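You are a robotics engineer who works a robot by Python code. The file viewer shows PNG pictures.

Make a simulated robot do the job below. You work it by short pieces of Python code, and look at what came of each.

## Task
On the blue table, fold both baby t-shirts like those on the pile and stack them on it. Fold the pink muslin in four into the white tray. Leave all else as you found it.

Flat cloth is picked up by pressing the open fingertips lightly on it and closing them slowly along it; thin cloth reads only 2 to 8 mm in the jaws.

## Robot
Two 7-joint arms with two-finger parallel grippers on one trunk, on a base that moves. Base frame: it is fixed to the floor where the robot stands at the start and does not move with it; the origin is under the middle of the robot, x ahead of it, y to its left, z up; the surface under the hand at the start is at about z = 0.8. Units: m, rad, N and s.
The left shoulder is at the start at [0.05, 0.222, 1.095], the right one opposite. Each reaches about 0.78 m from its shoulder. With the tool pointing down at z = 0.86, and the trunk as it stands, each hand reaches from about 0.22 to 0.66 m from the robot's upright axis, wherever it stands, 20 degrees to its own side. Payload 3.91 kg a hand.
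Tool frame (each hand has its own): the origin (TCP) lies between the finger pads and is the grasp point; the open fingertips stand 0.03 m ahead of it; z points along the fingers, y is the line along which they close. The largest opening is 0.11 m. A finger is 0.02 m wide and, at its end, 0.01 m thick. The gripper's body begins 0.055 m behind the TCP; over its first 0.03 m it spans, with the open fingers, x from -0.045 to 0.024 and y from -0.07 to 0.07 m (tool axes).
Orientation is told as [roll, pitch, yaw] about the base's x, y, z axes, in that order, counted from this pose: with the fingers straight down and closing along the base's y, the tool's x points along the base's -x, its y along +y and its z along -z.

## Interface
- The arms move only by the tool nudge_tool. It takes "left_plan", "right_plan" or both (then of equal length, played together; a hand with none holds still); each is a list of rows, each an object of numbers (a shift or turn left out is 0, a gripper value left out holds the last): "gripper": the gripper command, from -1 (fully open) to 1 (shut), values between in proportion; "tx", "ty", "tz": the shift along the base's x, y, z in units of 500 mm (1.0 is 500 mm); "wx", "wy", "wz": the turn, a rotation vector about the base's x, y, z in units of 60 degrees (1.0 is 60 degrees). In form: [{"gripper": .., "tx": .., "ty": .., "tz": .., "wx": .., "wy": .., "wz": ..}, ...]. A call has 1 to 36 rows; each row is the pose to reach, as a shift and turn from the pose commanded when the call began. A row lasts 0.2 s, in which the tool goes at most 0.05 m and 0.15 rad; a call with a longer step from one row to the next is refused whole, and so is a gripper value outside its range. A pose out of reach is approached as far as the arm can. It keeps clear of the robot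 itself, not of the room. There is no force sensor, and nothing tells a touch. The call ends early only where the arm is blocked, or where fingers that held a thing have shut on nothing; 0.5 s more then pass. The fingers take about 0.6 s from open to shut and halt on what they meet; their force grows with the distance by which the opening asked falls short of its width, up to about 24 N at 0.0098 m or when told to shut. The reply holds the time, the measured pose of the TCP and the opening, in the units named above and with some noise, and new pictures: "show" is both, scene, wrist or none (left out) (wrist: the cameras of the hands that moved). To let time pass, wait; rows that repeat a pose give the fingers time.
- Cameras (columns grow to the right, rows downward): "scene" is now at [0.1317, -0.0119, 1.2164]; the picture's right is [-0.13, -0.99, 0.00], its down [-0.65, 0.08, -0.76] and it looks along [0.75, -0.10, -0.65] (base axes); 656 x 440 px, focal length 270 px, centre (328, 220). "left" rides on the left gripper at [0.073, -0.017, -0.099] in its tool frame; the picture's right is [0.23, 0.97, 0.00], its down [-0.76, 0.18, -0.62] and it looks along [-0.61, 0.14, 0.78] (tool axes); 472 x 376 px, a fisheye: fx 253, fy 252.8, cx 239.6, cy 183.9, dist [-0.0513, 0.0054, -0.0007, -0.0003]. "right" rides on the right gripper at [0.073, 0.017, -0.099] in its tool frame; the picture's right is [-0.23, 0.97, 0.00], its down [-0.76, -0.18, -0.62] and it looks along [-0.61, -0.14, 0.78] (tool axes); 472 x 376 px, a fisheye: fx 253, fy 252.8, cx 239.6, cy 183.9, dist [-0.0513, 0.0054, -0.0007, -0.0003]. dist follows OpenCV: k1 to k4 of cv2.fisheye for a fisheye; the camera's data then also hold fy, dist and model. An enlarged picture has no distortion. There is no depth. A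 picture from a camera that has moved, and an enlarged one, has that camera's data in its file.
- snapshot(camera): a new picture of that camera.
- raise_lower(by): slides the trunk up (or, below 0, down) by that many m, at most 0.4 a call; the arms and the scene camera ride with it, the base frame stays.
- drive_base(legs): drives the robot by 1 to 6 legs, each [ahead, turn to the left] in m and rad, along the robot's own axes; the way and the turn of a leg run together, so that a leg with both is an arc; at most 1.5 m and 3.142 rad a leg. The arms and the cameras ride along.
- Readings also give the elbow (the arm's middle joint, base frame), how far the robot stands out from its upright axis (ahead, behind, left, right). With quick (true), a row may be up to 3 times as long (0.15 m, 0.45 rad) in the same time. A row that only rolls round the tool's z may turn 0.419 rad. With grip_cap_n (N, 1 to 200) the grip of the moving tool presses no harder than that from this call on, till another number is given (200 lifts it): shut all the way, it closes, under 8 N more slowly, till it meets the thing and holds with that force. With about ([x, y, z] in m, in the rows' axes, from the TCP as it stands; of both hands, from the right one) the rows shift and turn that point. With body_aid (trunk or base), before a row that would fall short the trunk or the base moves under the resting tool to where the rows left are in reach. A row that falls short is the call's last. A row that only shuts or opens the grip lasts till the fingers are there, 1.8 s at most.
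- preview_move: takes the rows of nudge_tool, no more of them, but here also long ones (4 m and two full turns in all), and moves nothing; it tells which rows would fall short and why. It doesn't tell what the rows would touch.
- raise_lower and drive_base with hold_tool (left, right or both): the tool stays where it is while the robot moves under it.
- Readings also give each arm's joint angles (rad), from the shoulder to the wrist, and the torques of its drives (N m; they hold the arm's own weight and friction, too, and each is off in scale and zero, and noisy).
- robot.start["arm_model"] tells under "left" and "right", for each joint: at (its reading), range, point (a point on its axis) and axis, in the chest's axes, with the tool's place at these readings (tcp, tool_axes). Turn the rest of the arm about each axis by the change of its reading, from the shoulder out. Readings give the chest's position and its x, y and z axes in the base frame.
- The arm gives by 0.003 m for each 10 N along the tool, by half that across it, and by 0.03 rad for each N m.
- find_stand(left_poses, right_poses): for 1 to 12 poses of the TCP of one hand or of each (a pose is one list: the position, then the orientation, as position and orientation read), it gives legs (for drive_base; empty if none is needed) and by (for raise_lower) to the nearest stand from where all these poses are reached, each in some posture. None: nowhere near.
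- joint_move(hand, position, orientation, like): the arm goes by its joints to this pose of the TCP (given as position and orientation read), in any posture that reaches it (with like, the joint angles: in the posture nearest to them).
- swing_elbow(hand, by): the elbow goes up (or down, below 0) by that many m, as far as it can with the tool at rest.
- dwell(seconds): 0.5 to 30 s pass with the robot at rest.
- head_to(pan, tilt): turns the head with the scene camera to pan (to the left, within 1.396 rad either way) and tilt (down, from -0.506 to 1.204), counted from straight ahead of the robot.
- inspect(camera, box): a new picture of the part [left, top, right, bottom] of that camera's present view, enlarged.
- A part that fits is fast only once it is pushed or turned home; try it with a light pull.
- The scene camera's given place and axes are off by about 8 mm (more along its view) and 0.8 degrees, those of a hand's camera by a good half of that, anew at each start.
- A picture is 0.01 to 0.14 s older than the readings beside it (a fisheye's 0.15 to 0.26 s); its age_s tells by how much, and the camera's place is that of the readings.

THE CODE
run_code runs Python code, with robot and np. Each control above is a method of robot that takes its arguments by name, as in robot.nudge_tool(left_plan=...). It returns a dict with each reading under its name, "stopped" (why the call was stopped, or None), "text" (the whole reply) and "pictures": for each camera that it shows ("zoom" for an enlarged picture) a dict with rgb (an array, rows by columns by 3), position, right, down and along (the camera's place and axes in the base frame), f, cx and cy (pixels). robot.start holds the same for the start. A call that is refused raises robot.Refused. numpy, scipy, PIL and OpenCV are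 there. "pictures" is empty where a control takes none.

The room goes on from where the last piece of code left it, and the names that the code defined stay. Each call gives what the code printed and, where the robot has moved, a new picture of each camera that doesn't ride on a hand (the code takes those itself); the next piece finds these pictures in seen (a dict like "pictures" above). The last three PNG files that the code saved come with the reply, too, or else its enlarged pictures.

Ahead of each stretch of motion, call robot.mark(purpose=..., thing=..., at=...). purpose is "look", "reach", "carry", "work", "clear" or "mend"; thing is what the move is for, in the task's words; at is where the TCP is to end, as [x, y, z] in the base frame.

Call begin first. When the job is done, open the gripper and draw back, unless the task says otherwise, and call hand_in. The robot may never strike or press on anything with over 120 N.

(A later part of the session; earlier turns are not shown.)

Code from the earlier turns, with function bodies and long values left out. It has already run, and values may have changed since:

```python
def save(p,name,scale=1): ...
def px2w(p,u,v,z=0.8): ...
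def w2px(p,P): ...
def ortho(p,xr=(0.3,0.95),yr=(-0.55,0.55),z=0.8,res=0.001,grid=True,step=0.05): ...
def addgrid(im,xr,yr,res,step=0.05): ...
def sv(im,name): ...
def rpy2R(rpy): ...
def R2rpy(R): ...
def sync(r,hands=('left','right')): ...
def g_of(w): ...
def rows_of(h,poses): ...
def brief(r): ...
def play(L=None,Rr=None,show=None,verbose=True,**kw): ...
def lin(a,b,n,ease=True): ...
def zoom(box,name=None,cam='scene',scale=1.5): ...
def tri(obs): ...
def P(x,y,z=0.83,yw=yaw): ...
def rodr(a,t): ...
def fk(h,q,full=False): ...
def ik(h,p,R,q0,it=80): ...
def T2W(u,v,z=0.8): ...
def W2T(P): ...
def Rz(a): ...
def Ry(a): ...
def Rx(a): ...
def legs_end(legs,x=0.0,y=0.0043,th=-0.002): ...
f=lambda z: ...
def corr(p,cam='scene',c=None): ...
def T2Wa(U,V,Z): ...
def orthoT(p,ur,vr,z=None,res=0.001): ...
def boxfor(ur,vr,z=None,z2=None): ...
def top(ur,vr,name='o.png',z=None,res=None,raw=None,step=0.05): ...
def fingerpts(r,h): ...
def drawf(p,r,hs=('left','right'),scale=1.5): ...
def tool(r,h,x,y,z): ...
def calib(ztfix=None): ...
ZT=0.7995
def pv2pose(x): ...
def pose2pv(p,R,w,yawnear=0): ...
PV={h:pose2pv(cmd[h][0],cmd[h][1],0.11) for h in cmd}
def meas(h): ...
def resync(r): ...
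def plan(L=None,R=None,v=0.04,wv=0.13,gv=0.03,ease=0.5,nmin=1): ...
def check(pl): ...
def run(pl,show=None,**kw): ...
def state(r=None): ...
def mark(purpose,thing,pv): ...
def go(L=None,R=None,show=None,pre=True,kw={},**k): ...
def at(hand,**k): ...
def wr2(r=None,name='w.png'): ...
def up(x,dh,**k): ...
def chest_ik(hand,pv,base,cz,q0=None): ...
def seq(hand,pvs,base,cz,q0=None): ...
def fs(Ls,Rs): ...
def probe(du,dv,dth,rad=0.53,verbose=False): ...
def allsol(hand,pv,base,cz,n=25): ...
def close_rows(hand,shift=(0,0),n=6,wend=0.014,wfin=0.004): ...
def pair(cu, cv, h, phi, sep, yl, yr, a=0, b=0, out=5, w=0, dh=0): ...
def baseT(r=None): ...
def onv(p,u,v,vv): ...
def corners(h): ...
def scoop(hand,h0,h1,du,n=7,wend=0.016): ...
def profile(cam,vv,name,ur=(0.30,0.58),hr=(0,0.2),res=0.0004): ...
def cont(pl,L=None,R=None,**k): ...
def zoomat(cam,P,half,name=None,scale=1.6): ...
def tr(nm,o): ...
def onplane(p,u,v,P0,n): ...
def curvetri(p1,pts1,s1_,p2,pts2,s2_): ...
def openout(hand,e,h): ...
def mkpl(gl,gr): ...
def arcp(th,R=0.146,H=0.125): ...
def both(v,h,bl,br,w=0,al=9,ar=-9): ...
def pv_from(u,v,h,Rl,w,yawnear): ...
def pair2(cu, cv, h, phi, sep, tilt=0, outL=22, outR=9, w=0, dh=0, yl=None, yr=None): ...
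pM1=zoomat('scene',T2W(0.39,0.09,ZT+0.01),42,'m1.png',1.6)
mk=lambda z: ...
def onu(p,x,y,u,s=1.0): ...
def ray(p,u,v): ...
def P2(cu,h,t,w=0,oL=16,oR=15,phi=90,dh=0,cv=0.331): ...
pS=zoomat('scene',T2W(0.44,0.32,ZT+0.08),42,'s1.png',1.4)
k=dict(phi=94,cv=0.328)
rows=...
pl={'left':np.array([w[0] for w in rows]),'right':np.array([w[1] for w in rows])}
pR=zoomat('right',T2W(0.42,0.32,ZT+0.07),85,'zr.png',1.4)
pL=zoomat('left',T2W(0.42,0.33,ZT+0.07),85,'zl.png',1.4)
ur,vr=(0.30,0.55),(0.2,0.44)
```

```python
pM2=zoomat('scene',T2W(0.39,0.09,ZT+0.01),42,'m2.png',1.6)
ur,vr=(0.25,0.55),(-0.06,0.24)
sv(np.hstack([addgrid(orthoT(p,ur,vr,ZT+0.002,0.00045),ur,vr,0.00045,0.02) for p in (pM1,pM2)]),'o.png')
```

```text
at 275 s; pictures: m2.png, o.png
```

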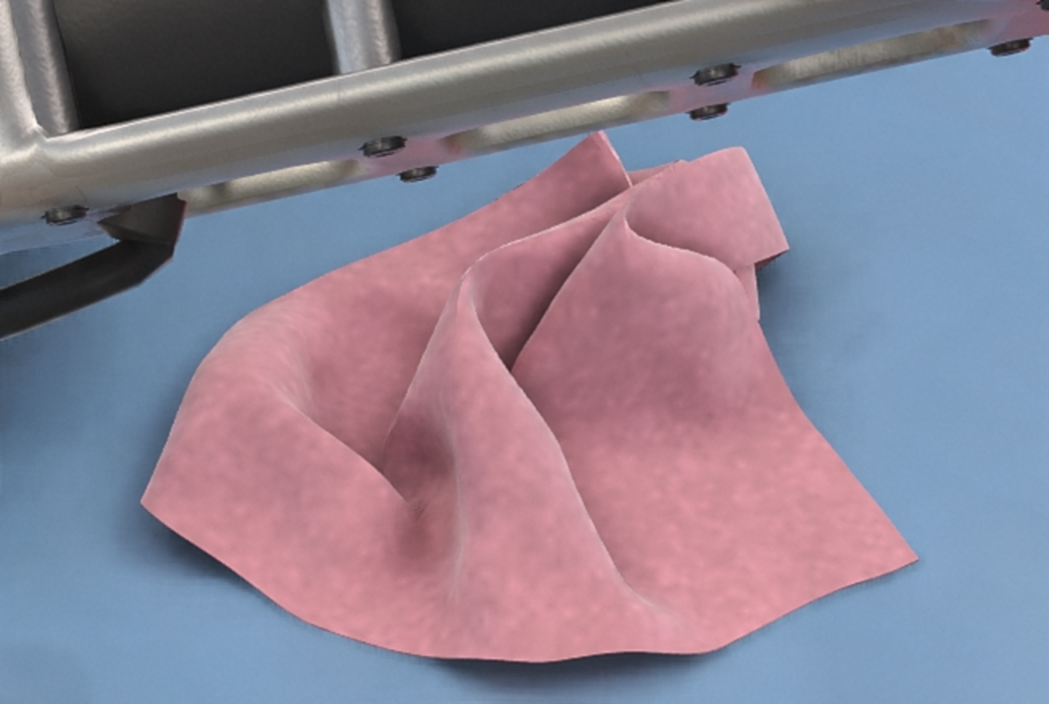

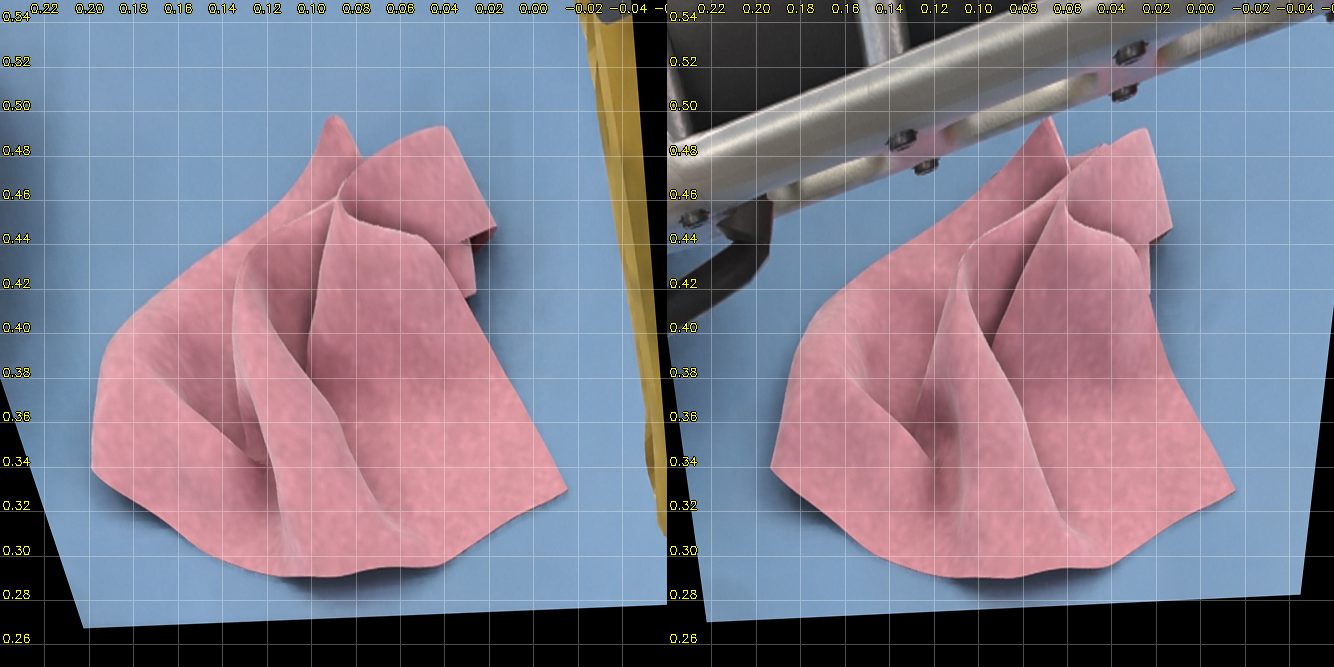

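```python
cl_=tr('left corner',[(pM1,101,495,1.6),(pM2,141,501,1.6)])
cr_=tr('right corner',[(pM1,878,545,1.6),(pM2,917,560,1.6)])
tr('far right',[(pM1,820,242,1.6),(pM2,788,248,1.6)]); tr('far right2',[(pM1,766,141,1.6),(pM2,742,148,1.6)]); tr('far mid',[(pM1,608,125,1.6),(pM2,600,131,1.6)]); tr('peak',[(pM1,590,207,1.6),(pM2,626,215,1.6)])
pLm=zoomat('left',T2W(0.36,0.16,ZT+0.01),40,'zl.png',1.6)
pRm=zoomat('right',T2W(0.36,0.19,ZT+0.01),50,'zr.png',1.6)
zoomat('scene',T2W(0.34,0.18,ZT+0.01),18,'s1.png',1.6);
```

```text
left corner [0.3301 0.1915 0.0124] [array([-0.1, -0.8]), array([-0. ,  0.8])]
right corner [ 0.3289 -0.0151  0.0026] [array([0.1, 0.8]), array([ 0.1, -0.8])]
far right [0.4398 0.0144 0.0091] [array([ 0.1, -0.1]), array([0. , 0.1])]
far right2 [0.4585 0.0297 0.0294] [array([0.1, 0.5]), array([ 0.1, -0.4])]
far mid [0.4497 0.0716 0.0407] [array([0.1, 0.2]), array([ 0. , -0.2])]
peak [0.4039 0.0658 0.0506] [array([0.1, 0. ]), array([ 0., -0.])]
at 275 s; pictures: zl.png, zr.png, s1.png
```

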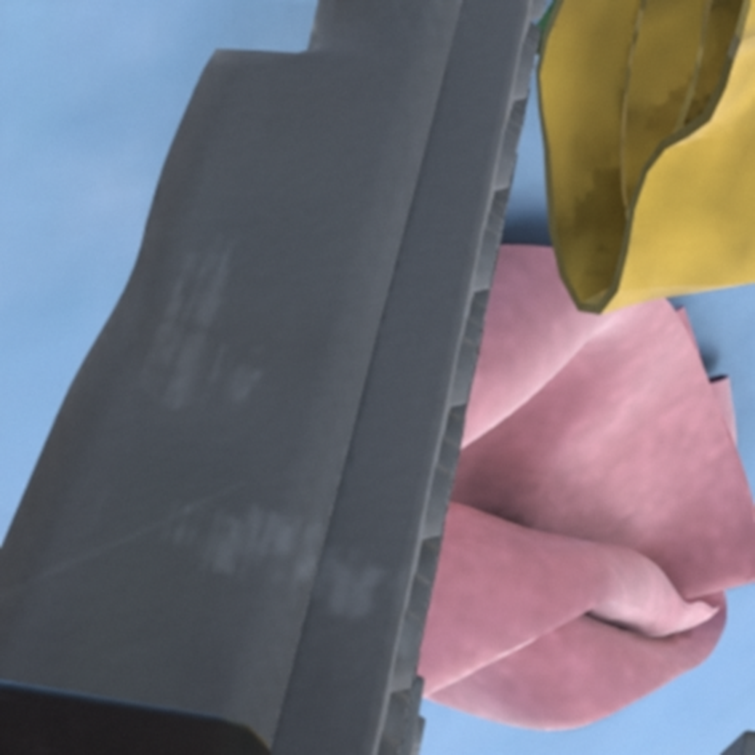

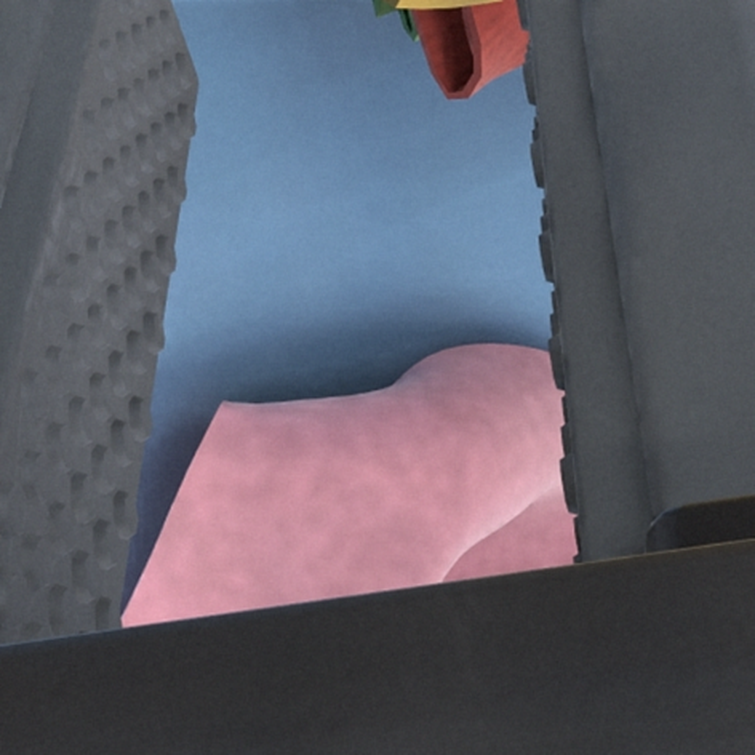

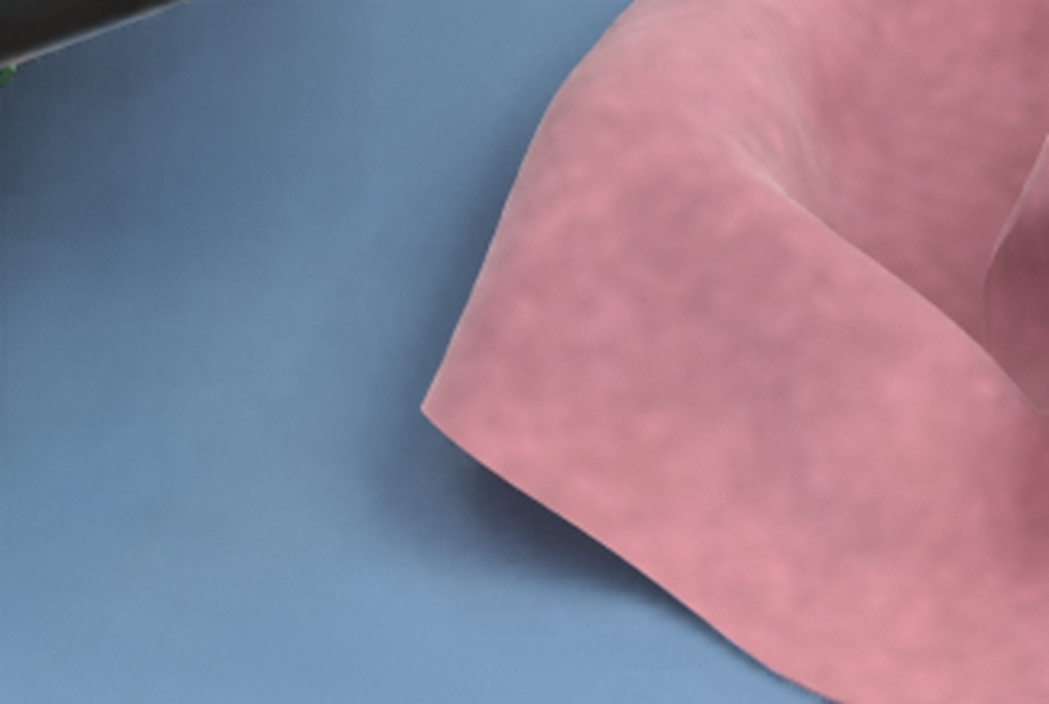

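```python
gr=[0.3253,-0.001,0.0,-59,0,0,0.036]; gl=[0.3147,0.1656,0.0,-116,0,0,0.036]
L=[[0.282,0.29,0.112,-100,24,-9,0.033],[0.300,0.195,0.08,-111,7,-2,0.036],up(gl,0.045)]
R=[[0.292,0.16,0.115,-73,22,11,0.033],[0.312,0.04,0.082,-63,6,3,0.036],up(gr,0.045)]
pl=plan(L,R,v=0.04)
check(cont(pl,[gl],[gr],v=0.02))
mark('reach','pink muslin (near corners)',gr)
if check(pl): run(pl)
wr2()
pL=zoomat('left',T2W(0.335,0.165,ZT+0.005),60,'zl.png',1.6)
pR=zoomat('right',T2W(0.335,0.01,ZT+0.002),60,None,1.6)
a_=addgrid(orthoT(pL,(0.27,0.41),(0.10,0.23),ZT+0.006,0.0003),(0.27,0.41),(0.10,0.23),0.0003,0.01)
b_=addgrid(orthoT(pR,(0.27,0.41),(-0.05,0.08),ZT+0.002,0.0003),(0.27,0.41),(-0.05,0.08),0.0003,0.01)
sv(np.hstack([a_,b_]),'o.png')
```

```text
preview(13 rows): every row is in reach
preview(9 rows): every row is in reach
t=277.0 chest [-0.176  0.101  1.151]
  left tip [0.3148 0.1651 0.0444] ang [-116.1    0.    -0.2] w 0.0359 | cmd h 0.0450 | q [ 1.23  0.3  -1.35  1.36  1.23 -1.61 -1.02] tq [13.17, -0.98, 4.58, 1.95, 0.01, 0.05, 0.03]
  right tip [ 0.3257 -0.0013  0.0446] ang [-59.3  -0.1  -0.1] w 0.0355 | cmd h 0.0450 | q [ 1.55  0.44 -1.82  1.42 -1.55  1.31 -1.11] tq [10.87, 1.58, 4.93, 0.26, -0.03, -0.16, 0.04]
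at 277 s; pictures: scene, w.png, zl.png, o.png
```

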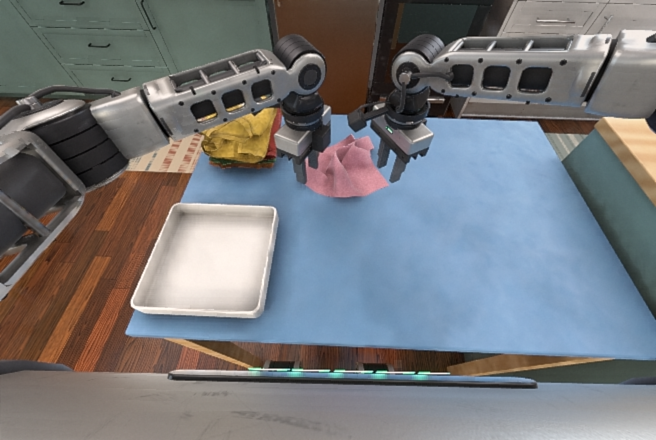

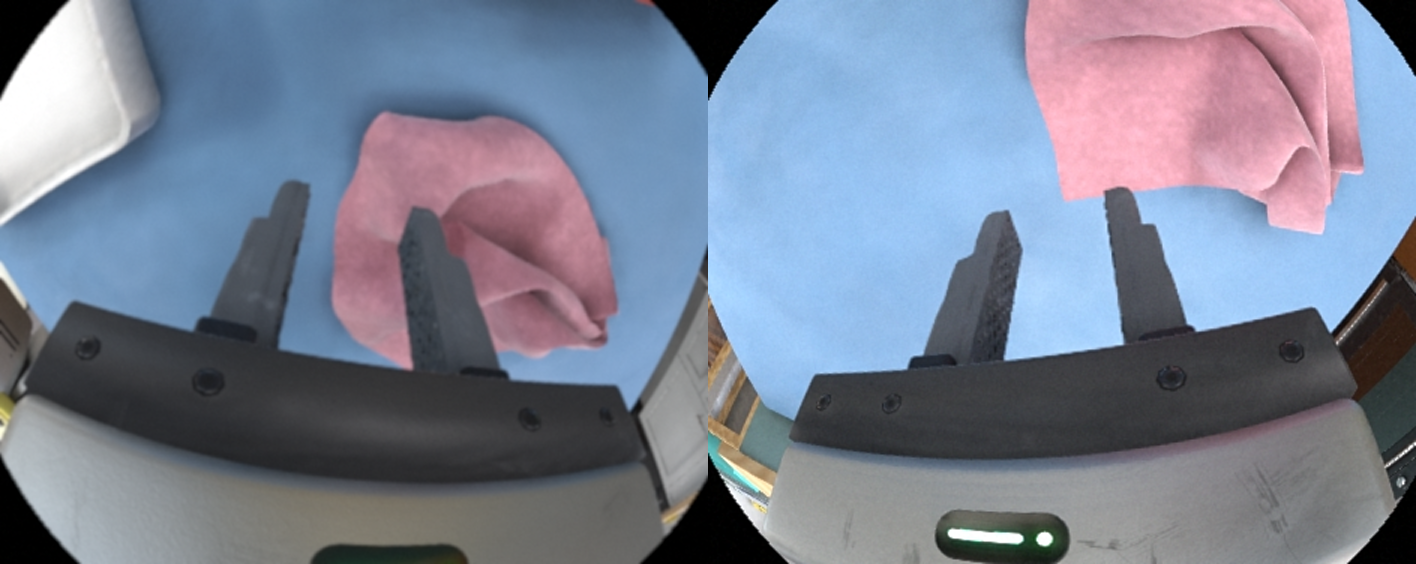

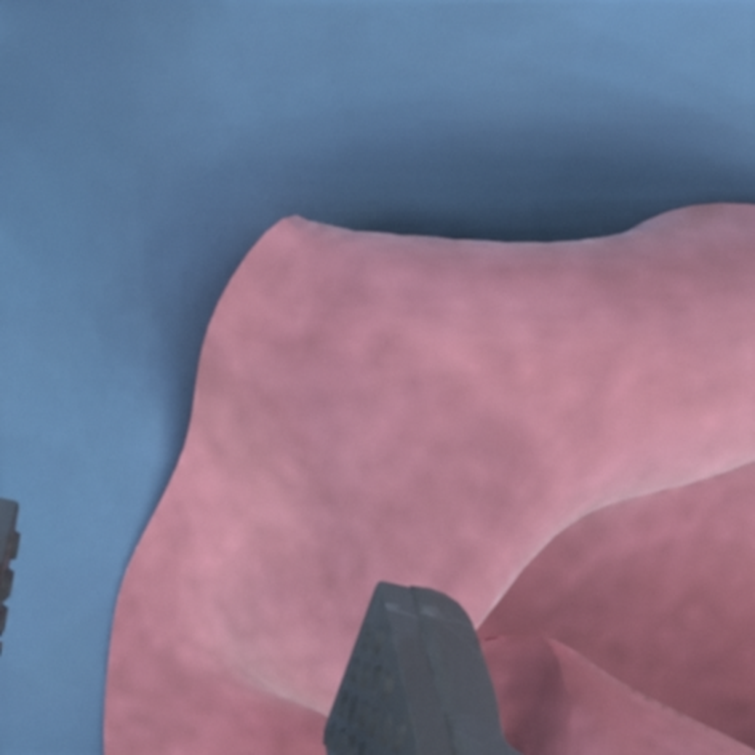

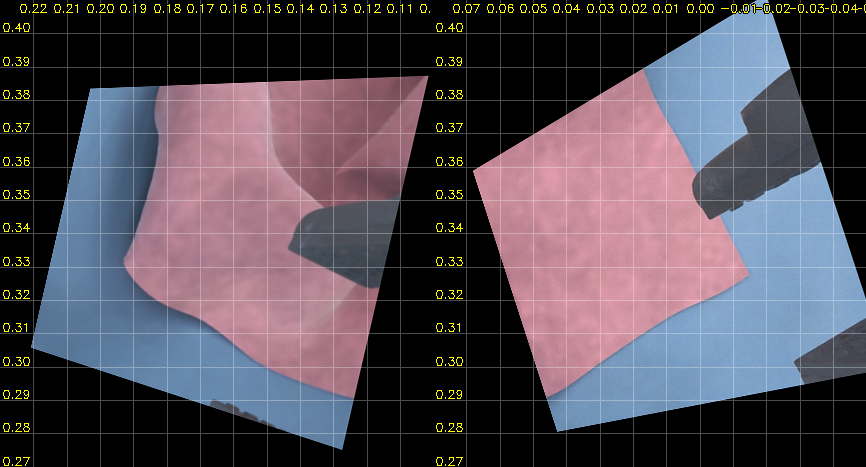

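```python
gr=[0.3245,-0.0005,0.0,-59,0,0,0.036]; gl=[0.3135,0.1655,0.0,-118,0,0,0.036]
nr=np.array([0.86,0.51]); nl=np.array([0.88,-0.47])
pl=plan([up(gl,0.014),up(gl,0.005),gl],[up(gr,0.014),up(gr,0.005),gr],v=0.018)
keep=dict(PV); PV['left']=np.array(gl,float); PV['right']=np.array(gr,float)
cl={'left':close_rows('left',nl*0.015,n=6,wend=0.013,wfin=0.002),'right':close_rows('right',nr*0.015,n=6,wend=0.013,wfin=0.002)}; PV.update(keep)
pl={h:np.vstack([pl[h],cl[h]]) for h in pl}
if check(pl): run(pl)
wr2()
zoomat('left',T2W(0.328,0.16,ZT+0.01),50,'zl.png',1.4); zoomat('right',T2W(0.337,0.01,ZT+0.01),50,'zr.png',1.4);
```

```text
preview(11 rows): every row is in reach
t=279.9 chest [-0.176  0.101  1.15 ]
  left tip [0.3267 0.158  0.0017] ang [-118.3   -0.1   -0.2] w 0.0019 | cmd h -0.0000 | q [ 1.18  0.23 -1.38  1.21  1.18 -1.52 -1.13] tq [11.62, -0.77, 3.39, 2.0, -0.12, 0.24, 0.06]
  right tip [0.3377 0.0069 0.0019] ang [-58.8   0.3   0.3] w 0.0011 | cmd h -0.0000 | q [ 1.47  0.37 -1.86  1.28 -1.57  1.23 -1.17] tq [9.99, 0.04, 3.97, 0.11, -0.04, -0.31, 0.05]
at 280 s; pictures: scene, w.png, zl.png, zr.png
```

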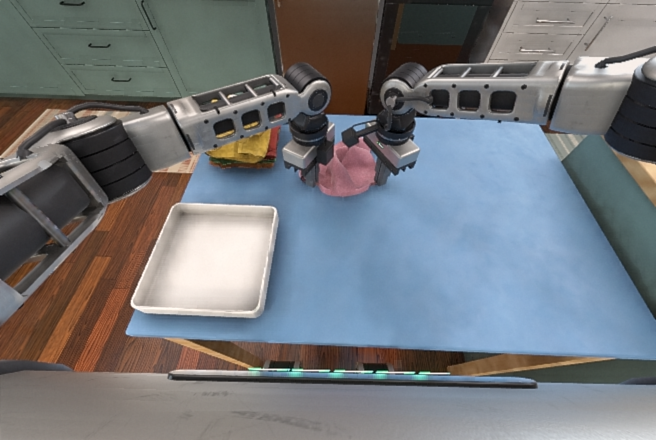

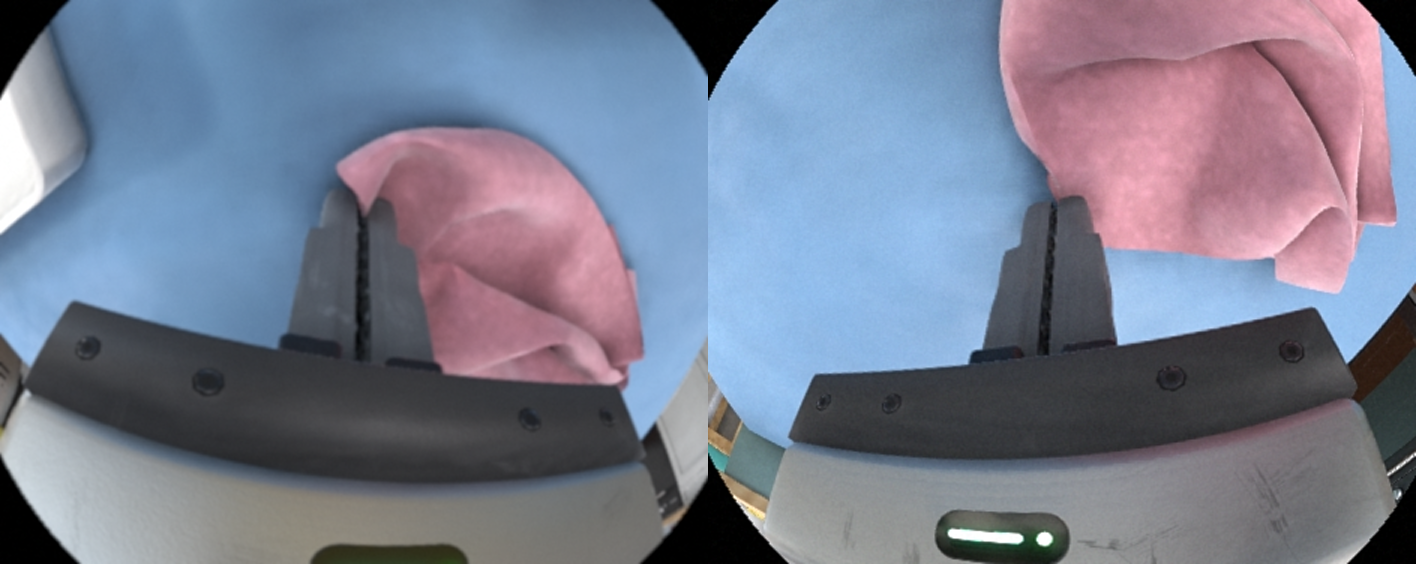

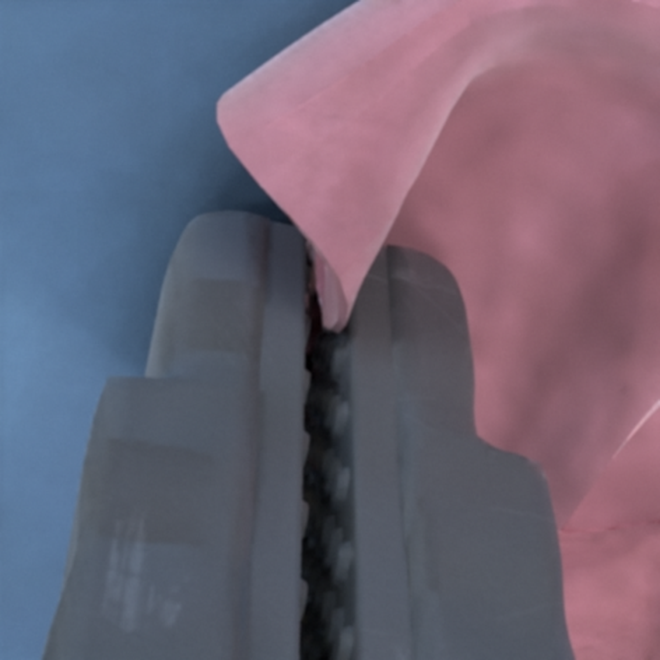

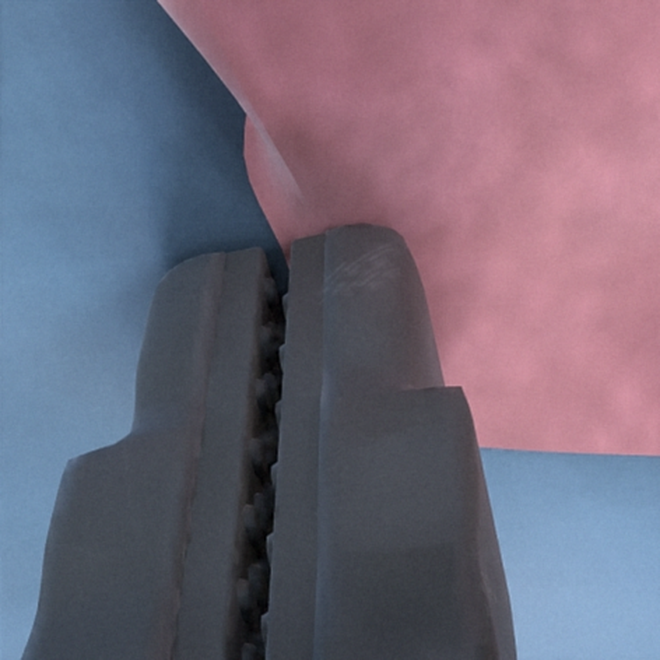

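```python
mark('work','pink muslin (lift and spread)',at('left',h=0.045))
go([at('left',h=0.02),at('left',h=0.042,du=-0.004)],[at('right',h=0.02),at('right',h=0.042,du=-0.004)],v=0.02)
wr2()
zoomat('left',T2W(0.328,0.16,ZT+0.03),60,'zl.png',1.4); pR=zoomat('right',T2W(0.337,0.01,ZT+0.02),60,'zr.png',1.4);
```

```text
preview(4 rows): every row is in reach
t=281.1 chest [-0.176  0.101  1.15 ]
  left tip [0.3232 0.1584 0.0423] ang [-118.2   -0.2   -0.1] w 0.0019 | cmd h 0.0420 | q [ 1.23  0.26 -1.34  1.29  1.22 -1.61 -1.09] tq [13.43, -1.01, 4.75, 2.44, 0.14, 0.0, 0.0]
  right tip [0.3337 0.007  0.0422] ang [-58.8   0.2   0.2] w 0.0011 | cmd h 0.0420 | q [ 1.55  0.4  -1.83  1.37 -1.54  1.29 -1.13] tq [10.6, 0.37, 4.94, -0.27, 0.07, -0.07, -0.02]
at 281 s; pictures: scene, w.png, zl.png, zr.png
```

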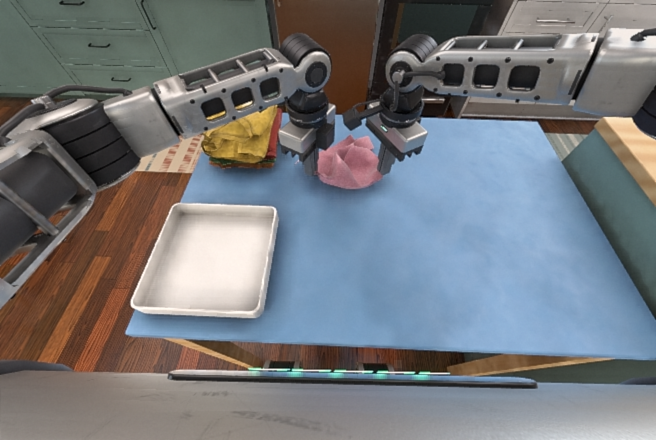

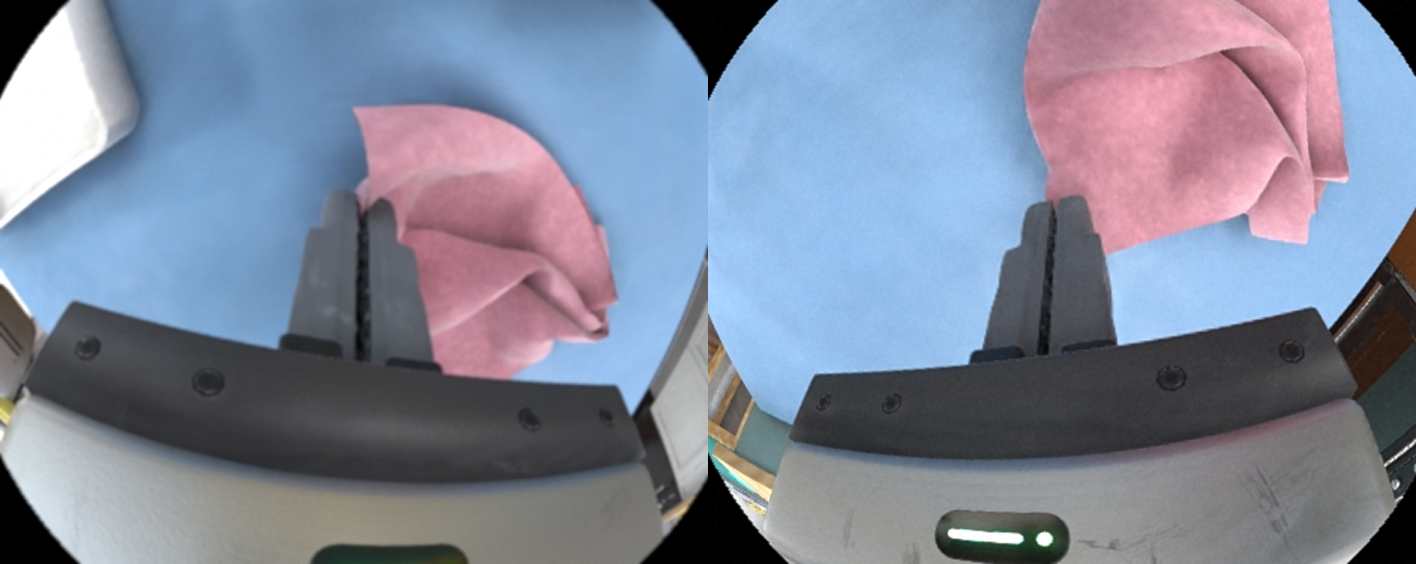

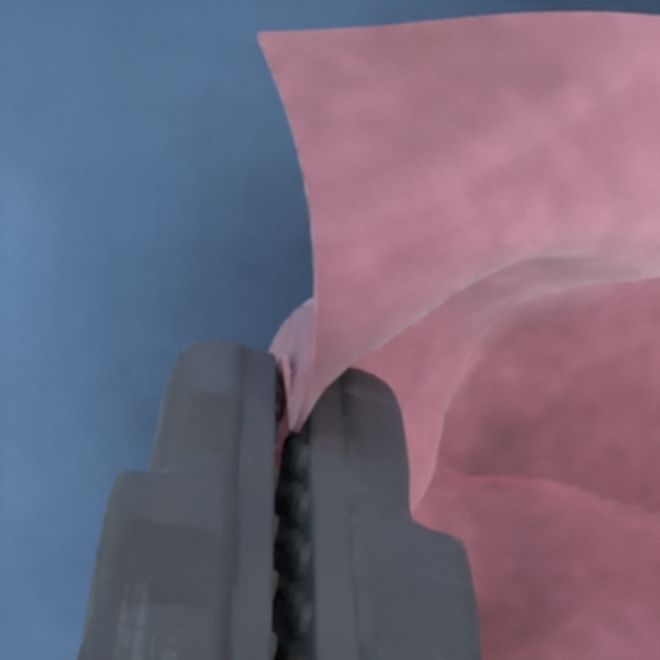

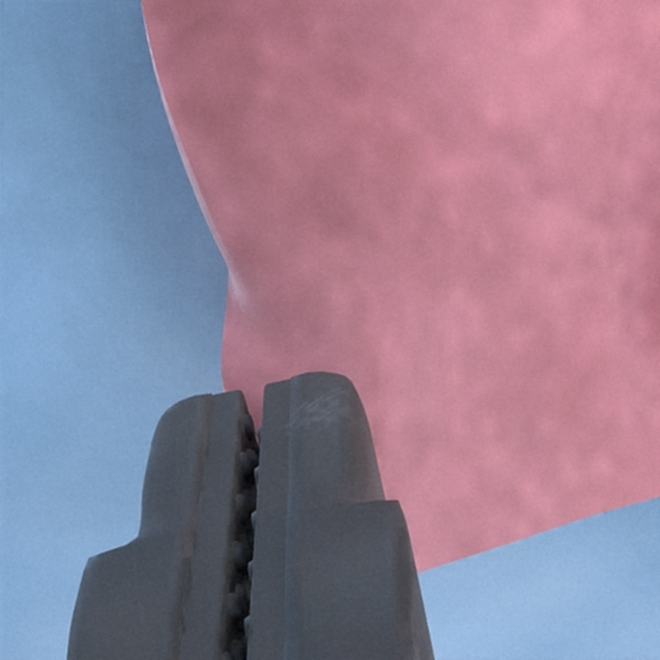

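```python
pS=zoomat('scene',T2W(0.34,0.09,ZT+0.03),40,'s1.png',1.6)
pS2=zoomat('scene',T2W(0.334,0.01,ZT+0.04),14,'s2.png',1.2)
pL=zoomat('left',T2W(0.335,0.17,ZT+0.03),70,'zl.png',1.4)
```

```text
at 281 s; pictures: s1.png, s2.png, zl.png
```

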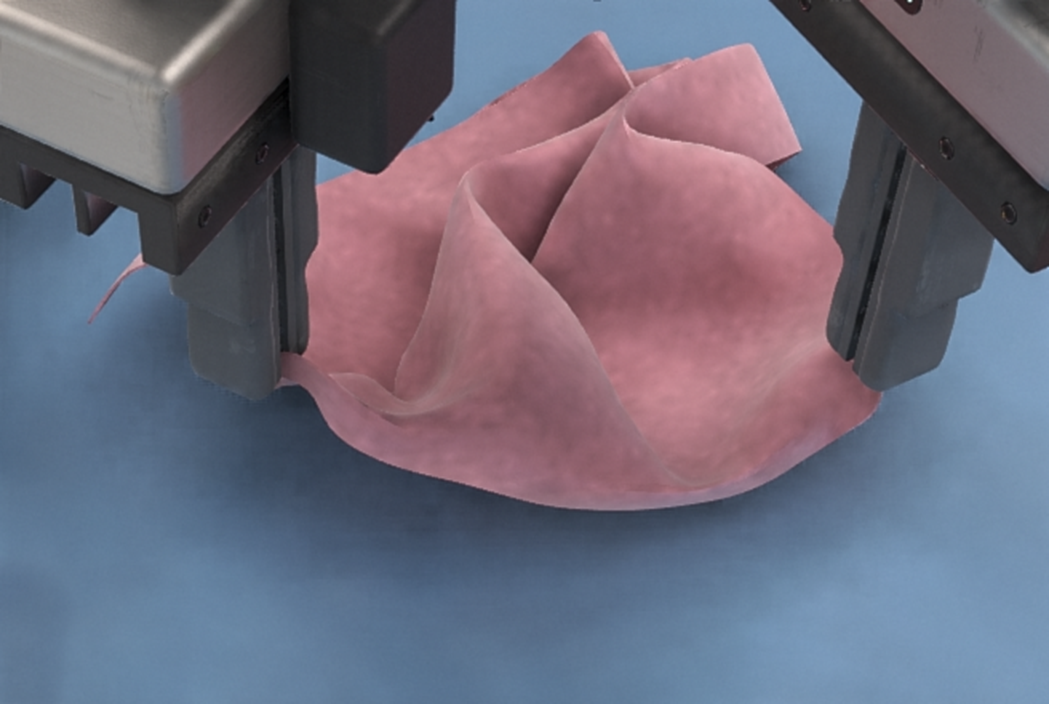

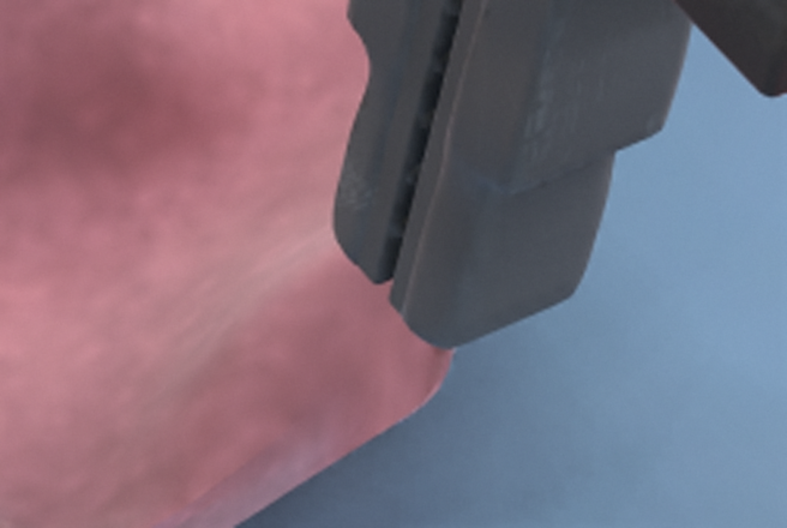

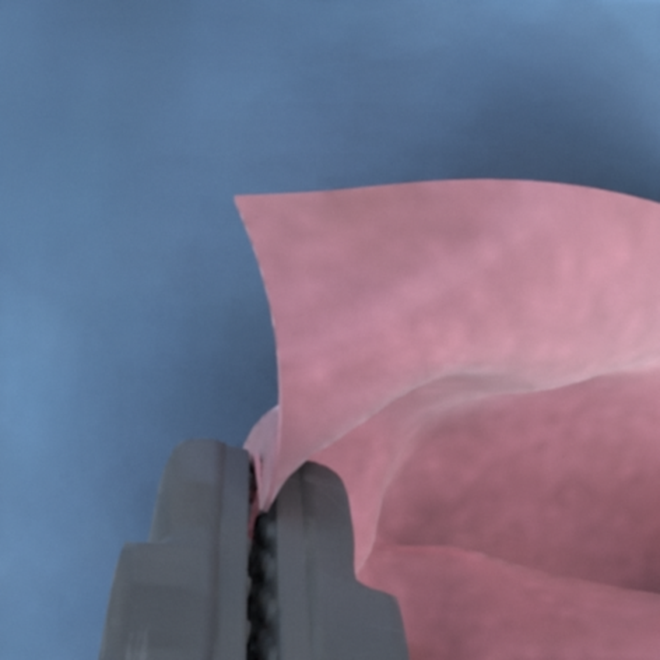

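```python
c=tr('left true corner',[(pS,90,323,1.6),(pL,236,197,1.4)]); print(np.linalg.norm(c-PV['left'][:3]))
L=[[0.315,0.155,0.09,-108,0,0,0],[0.295,0.145,0.18,-96,0,0,0],[0.265,0.135,0.26,-90,0,0,0],[0.25,0.13,0.29,-90,0,0,0]]
R=[[0.32,-0.012,0.09,-70,0,0,0],[0.295,-0.036,0.18,-84,0,0,0],[0.265,-0.051,0.26,-90,0,0,0],[0.25,-0.056,0.29,-90,0,0,0]]
mark('work','pink muslin (lift and spread)',L[-1])
go(L,R,v=0.026)
wr2()
pS=zoomat('scene',T2W(0.25,0.04,ZT+0.16),110,'s1.png',1.6)
```

```text
left true corner [0.3317 0.1982 0.0431] [array([-3.5,  1.4]), array([5.4, 8. ])]
0.04078356735301388
preview(12 rows): every row is in reach
t=284.2 chest [-0.176  0.101  1.15 ]
  left tip [0.2503 0.1299 0.2899] ang [-90.2   0.2  -0.2] w 0.0019 | cmd h 0.2900 | q [ 1.88  0.27 -1.44  1.5   1.86 -1.79 -0.31] tq [12.28, 0.36, 5.08, -1.06, 0.11, -0.35, 0.09]
  right tip [ 0.2505 -0.0558  0.2902] ang [-89.8  -0.    0.3] w 0.0007 | cmd h 0.2900 | q [ 2.04  0.71 -1.65  1.73 -1.18  1.73 -0.51] tq [8.68, -0.71, 4.6, -1.68, -0.11, 0.25, 0.03]
at 285 s; pictures: scene, w.png, s1.png
```

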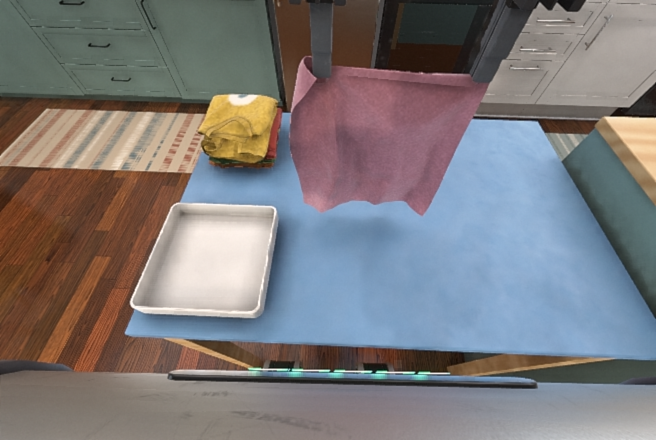

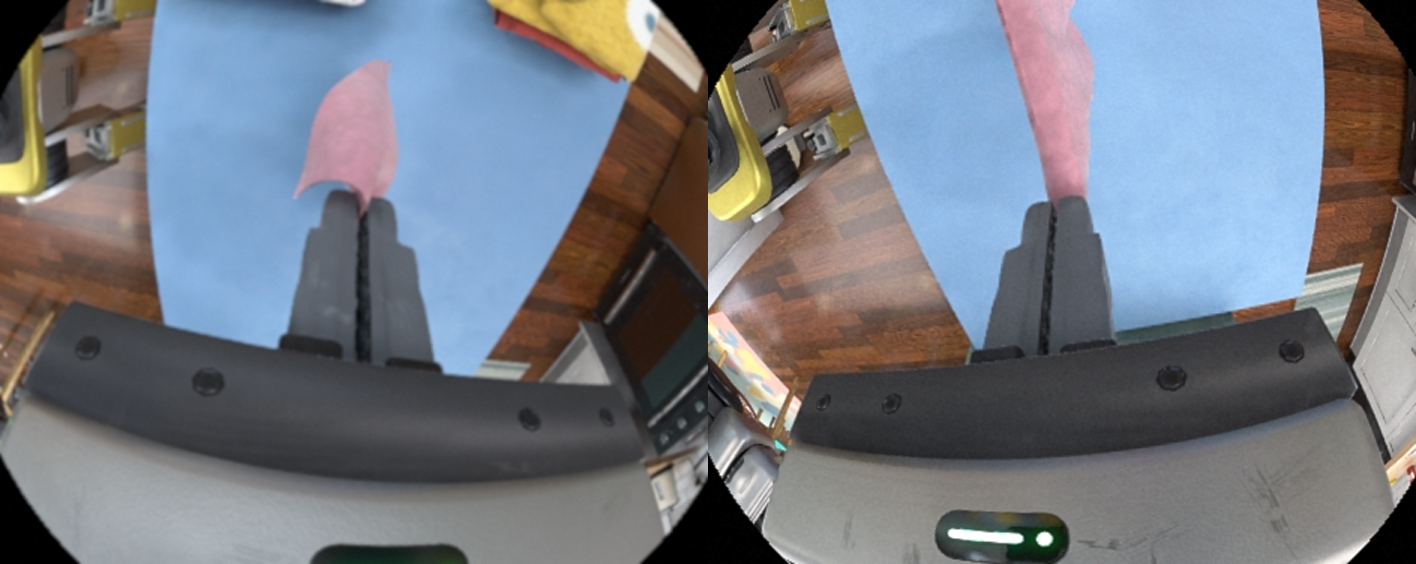

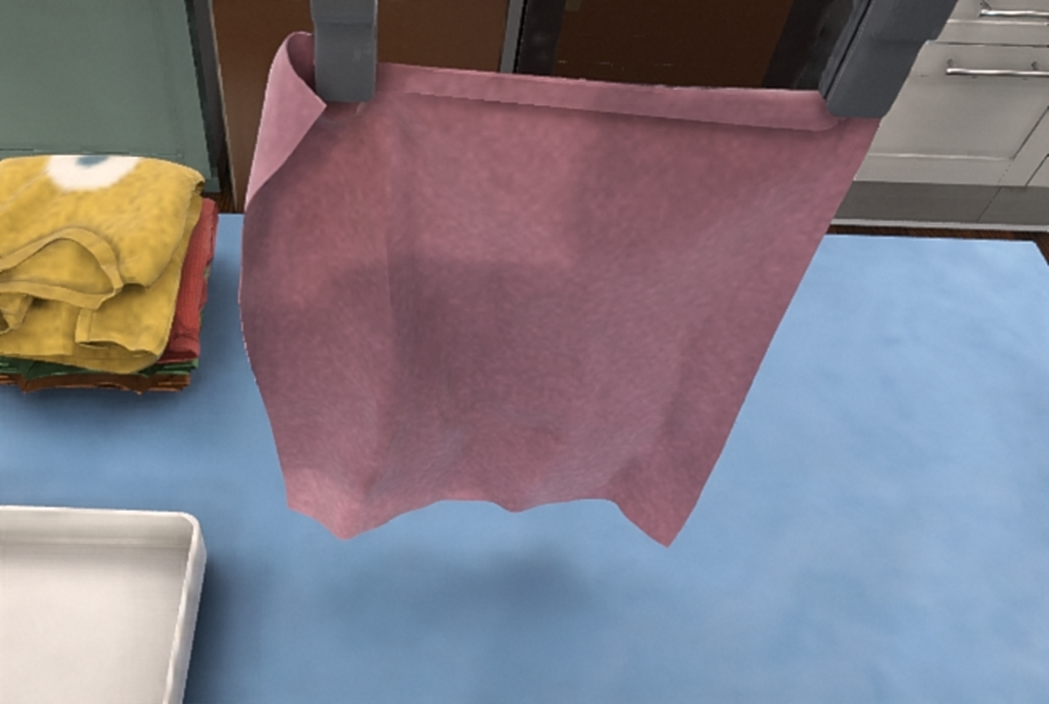

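```python
pB=zoomat('scene',T2W(0.25,0.06,ZT+0.06),50,'s1.png',1.6)
pT=zoomat('scene',T2W(0.25,0.05,ZT+0.28),78,'s2.png',1.6)
pL=zoomat('left',T2W(0.25,0.15,ZT+0.2),70,'zl.png',1.4)
for nm,x,y in [('BR',668,547),('BL',288,505),('B2',345,540),('B3',450,500),('TR',880,118),('Lmid',240,290),('TL',290,35)]: print(nm,np.round(onu(pS,x,y,0.25,1.6),3))
```

```text
BR [ 0.25  -0.08  -0.004]
BL [0.25  0.167 0.027]
B2 [ 0.25   0.132 -0.01 ]
B3 [0.25  0.067 0.038]
TR [ 0.25  -0.071  0.285]
Lmid [0.25  0.179 0.194]
TL [0.25  0.148 0.308]
at 287 s; pictures: s1.png, s2.png, zl.png
```

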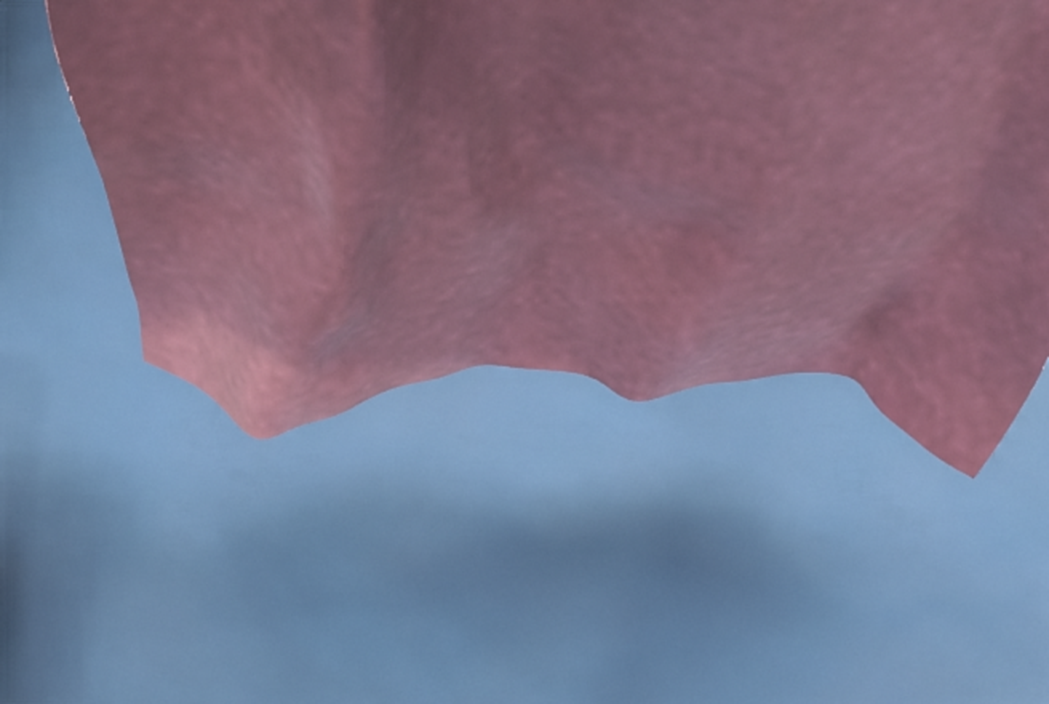

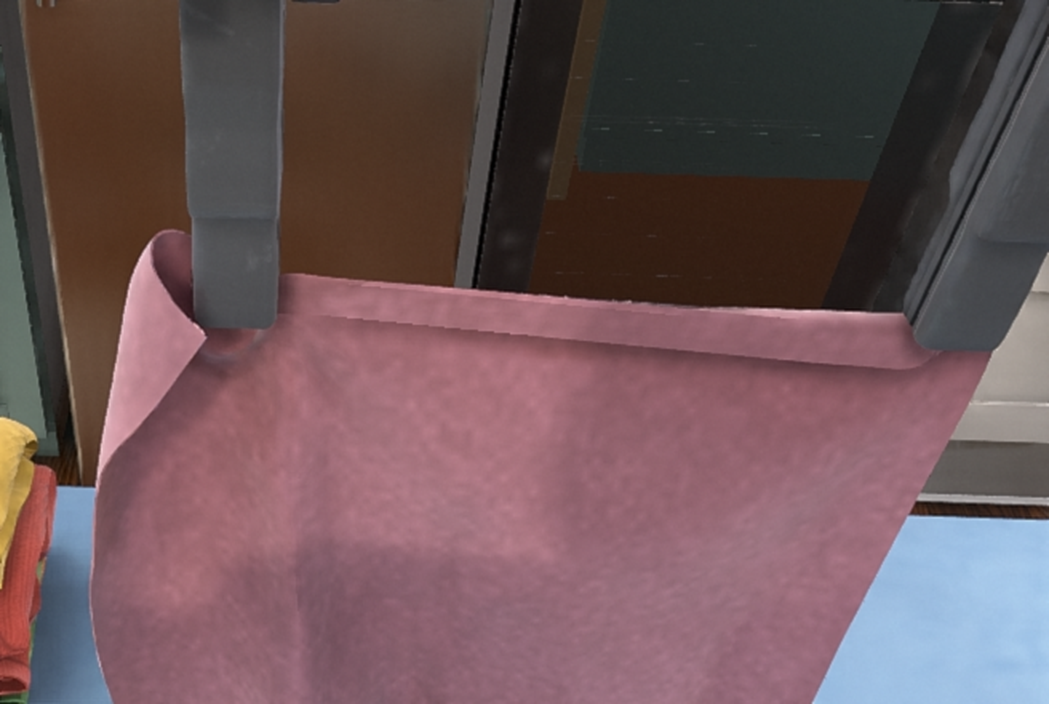

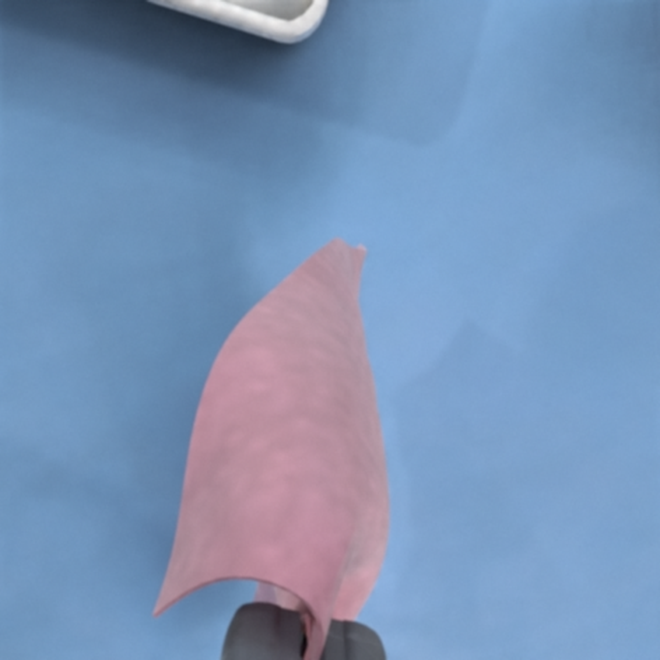

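```python
def LR(u,h,a,w=0,vl=0.128,vr=-0.055,yl=-90,yr=-90): return [u,vl,h,yl,a,0,w],[u,vr,h,yr,a,0,w]
way=[LR(0.17,0.285,0),LR(0.125,0.268,0),LR(0.142,0.24,-2),LR(0.20,0.19,-8),LR(0.28,0.115,-12),LR(0.345,0.052,-13),LR(0.368,0.014,-13)]
pl=plan([w[0] for w in way],[w[1] for w in way],v=0.026)
check(pl)
fut=[LR(0.38,0.0,0,vl=0.152,vr=-0.058),LR(0.26,0.11,5,vl=0.152,vr=-0.058),LR(0.145,0.012,15,vl=0.152,vr=-0.058),LR(0.115,0.03,10,vl=0.152,vr=-0.058)]
check(cont(pl,[w[0] for w in fut],[w[1] for w in fut],v=0.045))
```

```text
preview(20 rows): left hand would fall short: row 20 (row 20: the arm is stretched; short by 0.012 m and 0.0 rad; the last pose is in reach with the trunk moved by -0.05 m; with body_aid the robot looks for a place from which the rows are in reach)
preview(31 rows): left hand would fall short: row 20 (row 20: the arm is stretched; short by 0.012 m and 0.0 rad; another posture of the arm reaches the last pose; with body_aid the robot looks for a place from which the rows are in reach)
at 287 s; pictures: scene
```

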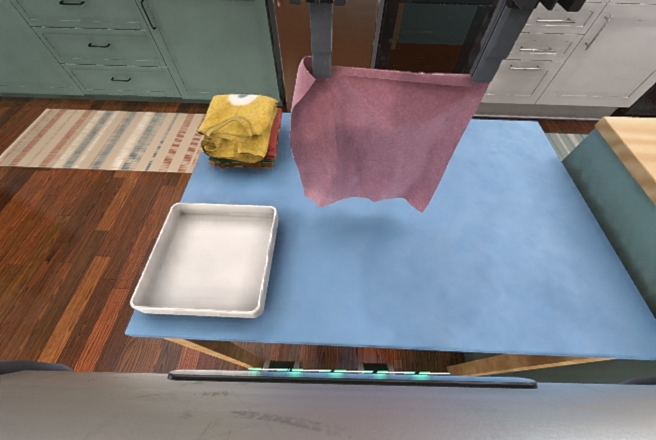

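```python
way=[LR(0.17,0.285,0),LR(0.125,0.266,0),LR(0.145,0.238,-2),LR(0.205,0.188,-7),LR(0.285,0.113,-9),LR(0.345,0.052,-8),LR(0.366,0.016,-7)]
pl=plan([w[0] for w in way],[w[1] for w in way],v=0.024)
mark('work','pink muslin (lay out flat)',way[-1][0])
if check(pl): run(pl)
wr2()
top((0.05,0.45),(-0.15,0.25),'t.png',z=ZT+0.002,step=0.02)
```

```text
preview(22 rows): every row is in reach
t=292.3 chest [-0.176  0.101  1.15 ]
  left tip [0.3664 0.1278 0.0154] ang [-90.1  -6.9  -0.1] w 0.0019 | cmd h 0.0160 | q [ 1.38 -0.07 -1.65  0.61  1.59 -1.47 -0.91] tq [13.93, -1.86, 2.69, 0.34, 0.15, 0.0, 0.02]
  right tip [ 0.3664 -0.055   0.0154] ang [-89.8  -7.3  -0. ] w 0.0007 | cmd h 0.0160 | q [ 1.47  0.38 -1.83  1.   -1.41  1.38 -0.94] tq [11.95, 1.75, 4.1, -0.13, 0.04, -0.03, 0.04]
at 292 s; pictures: scene, w.png, t.png
```

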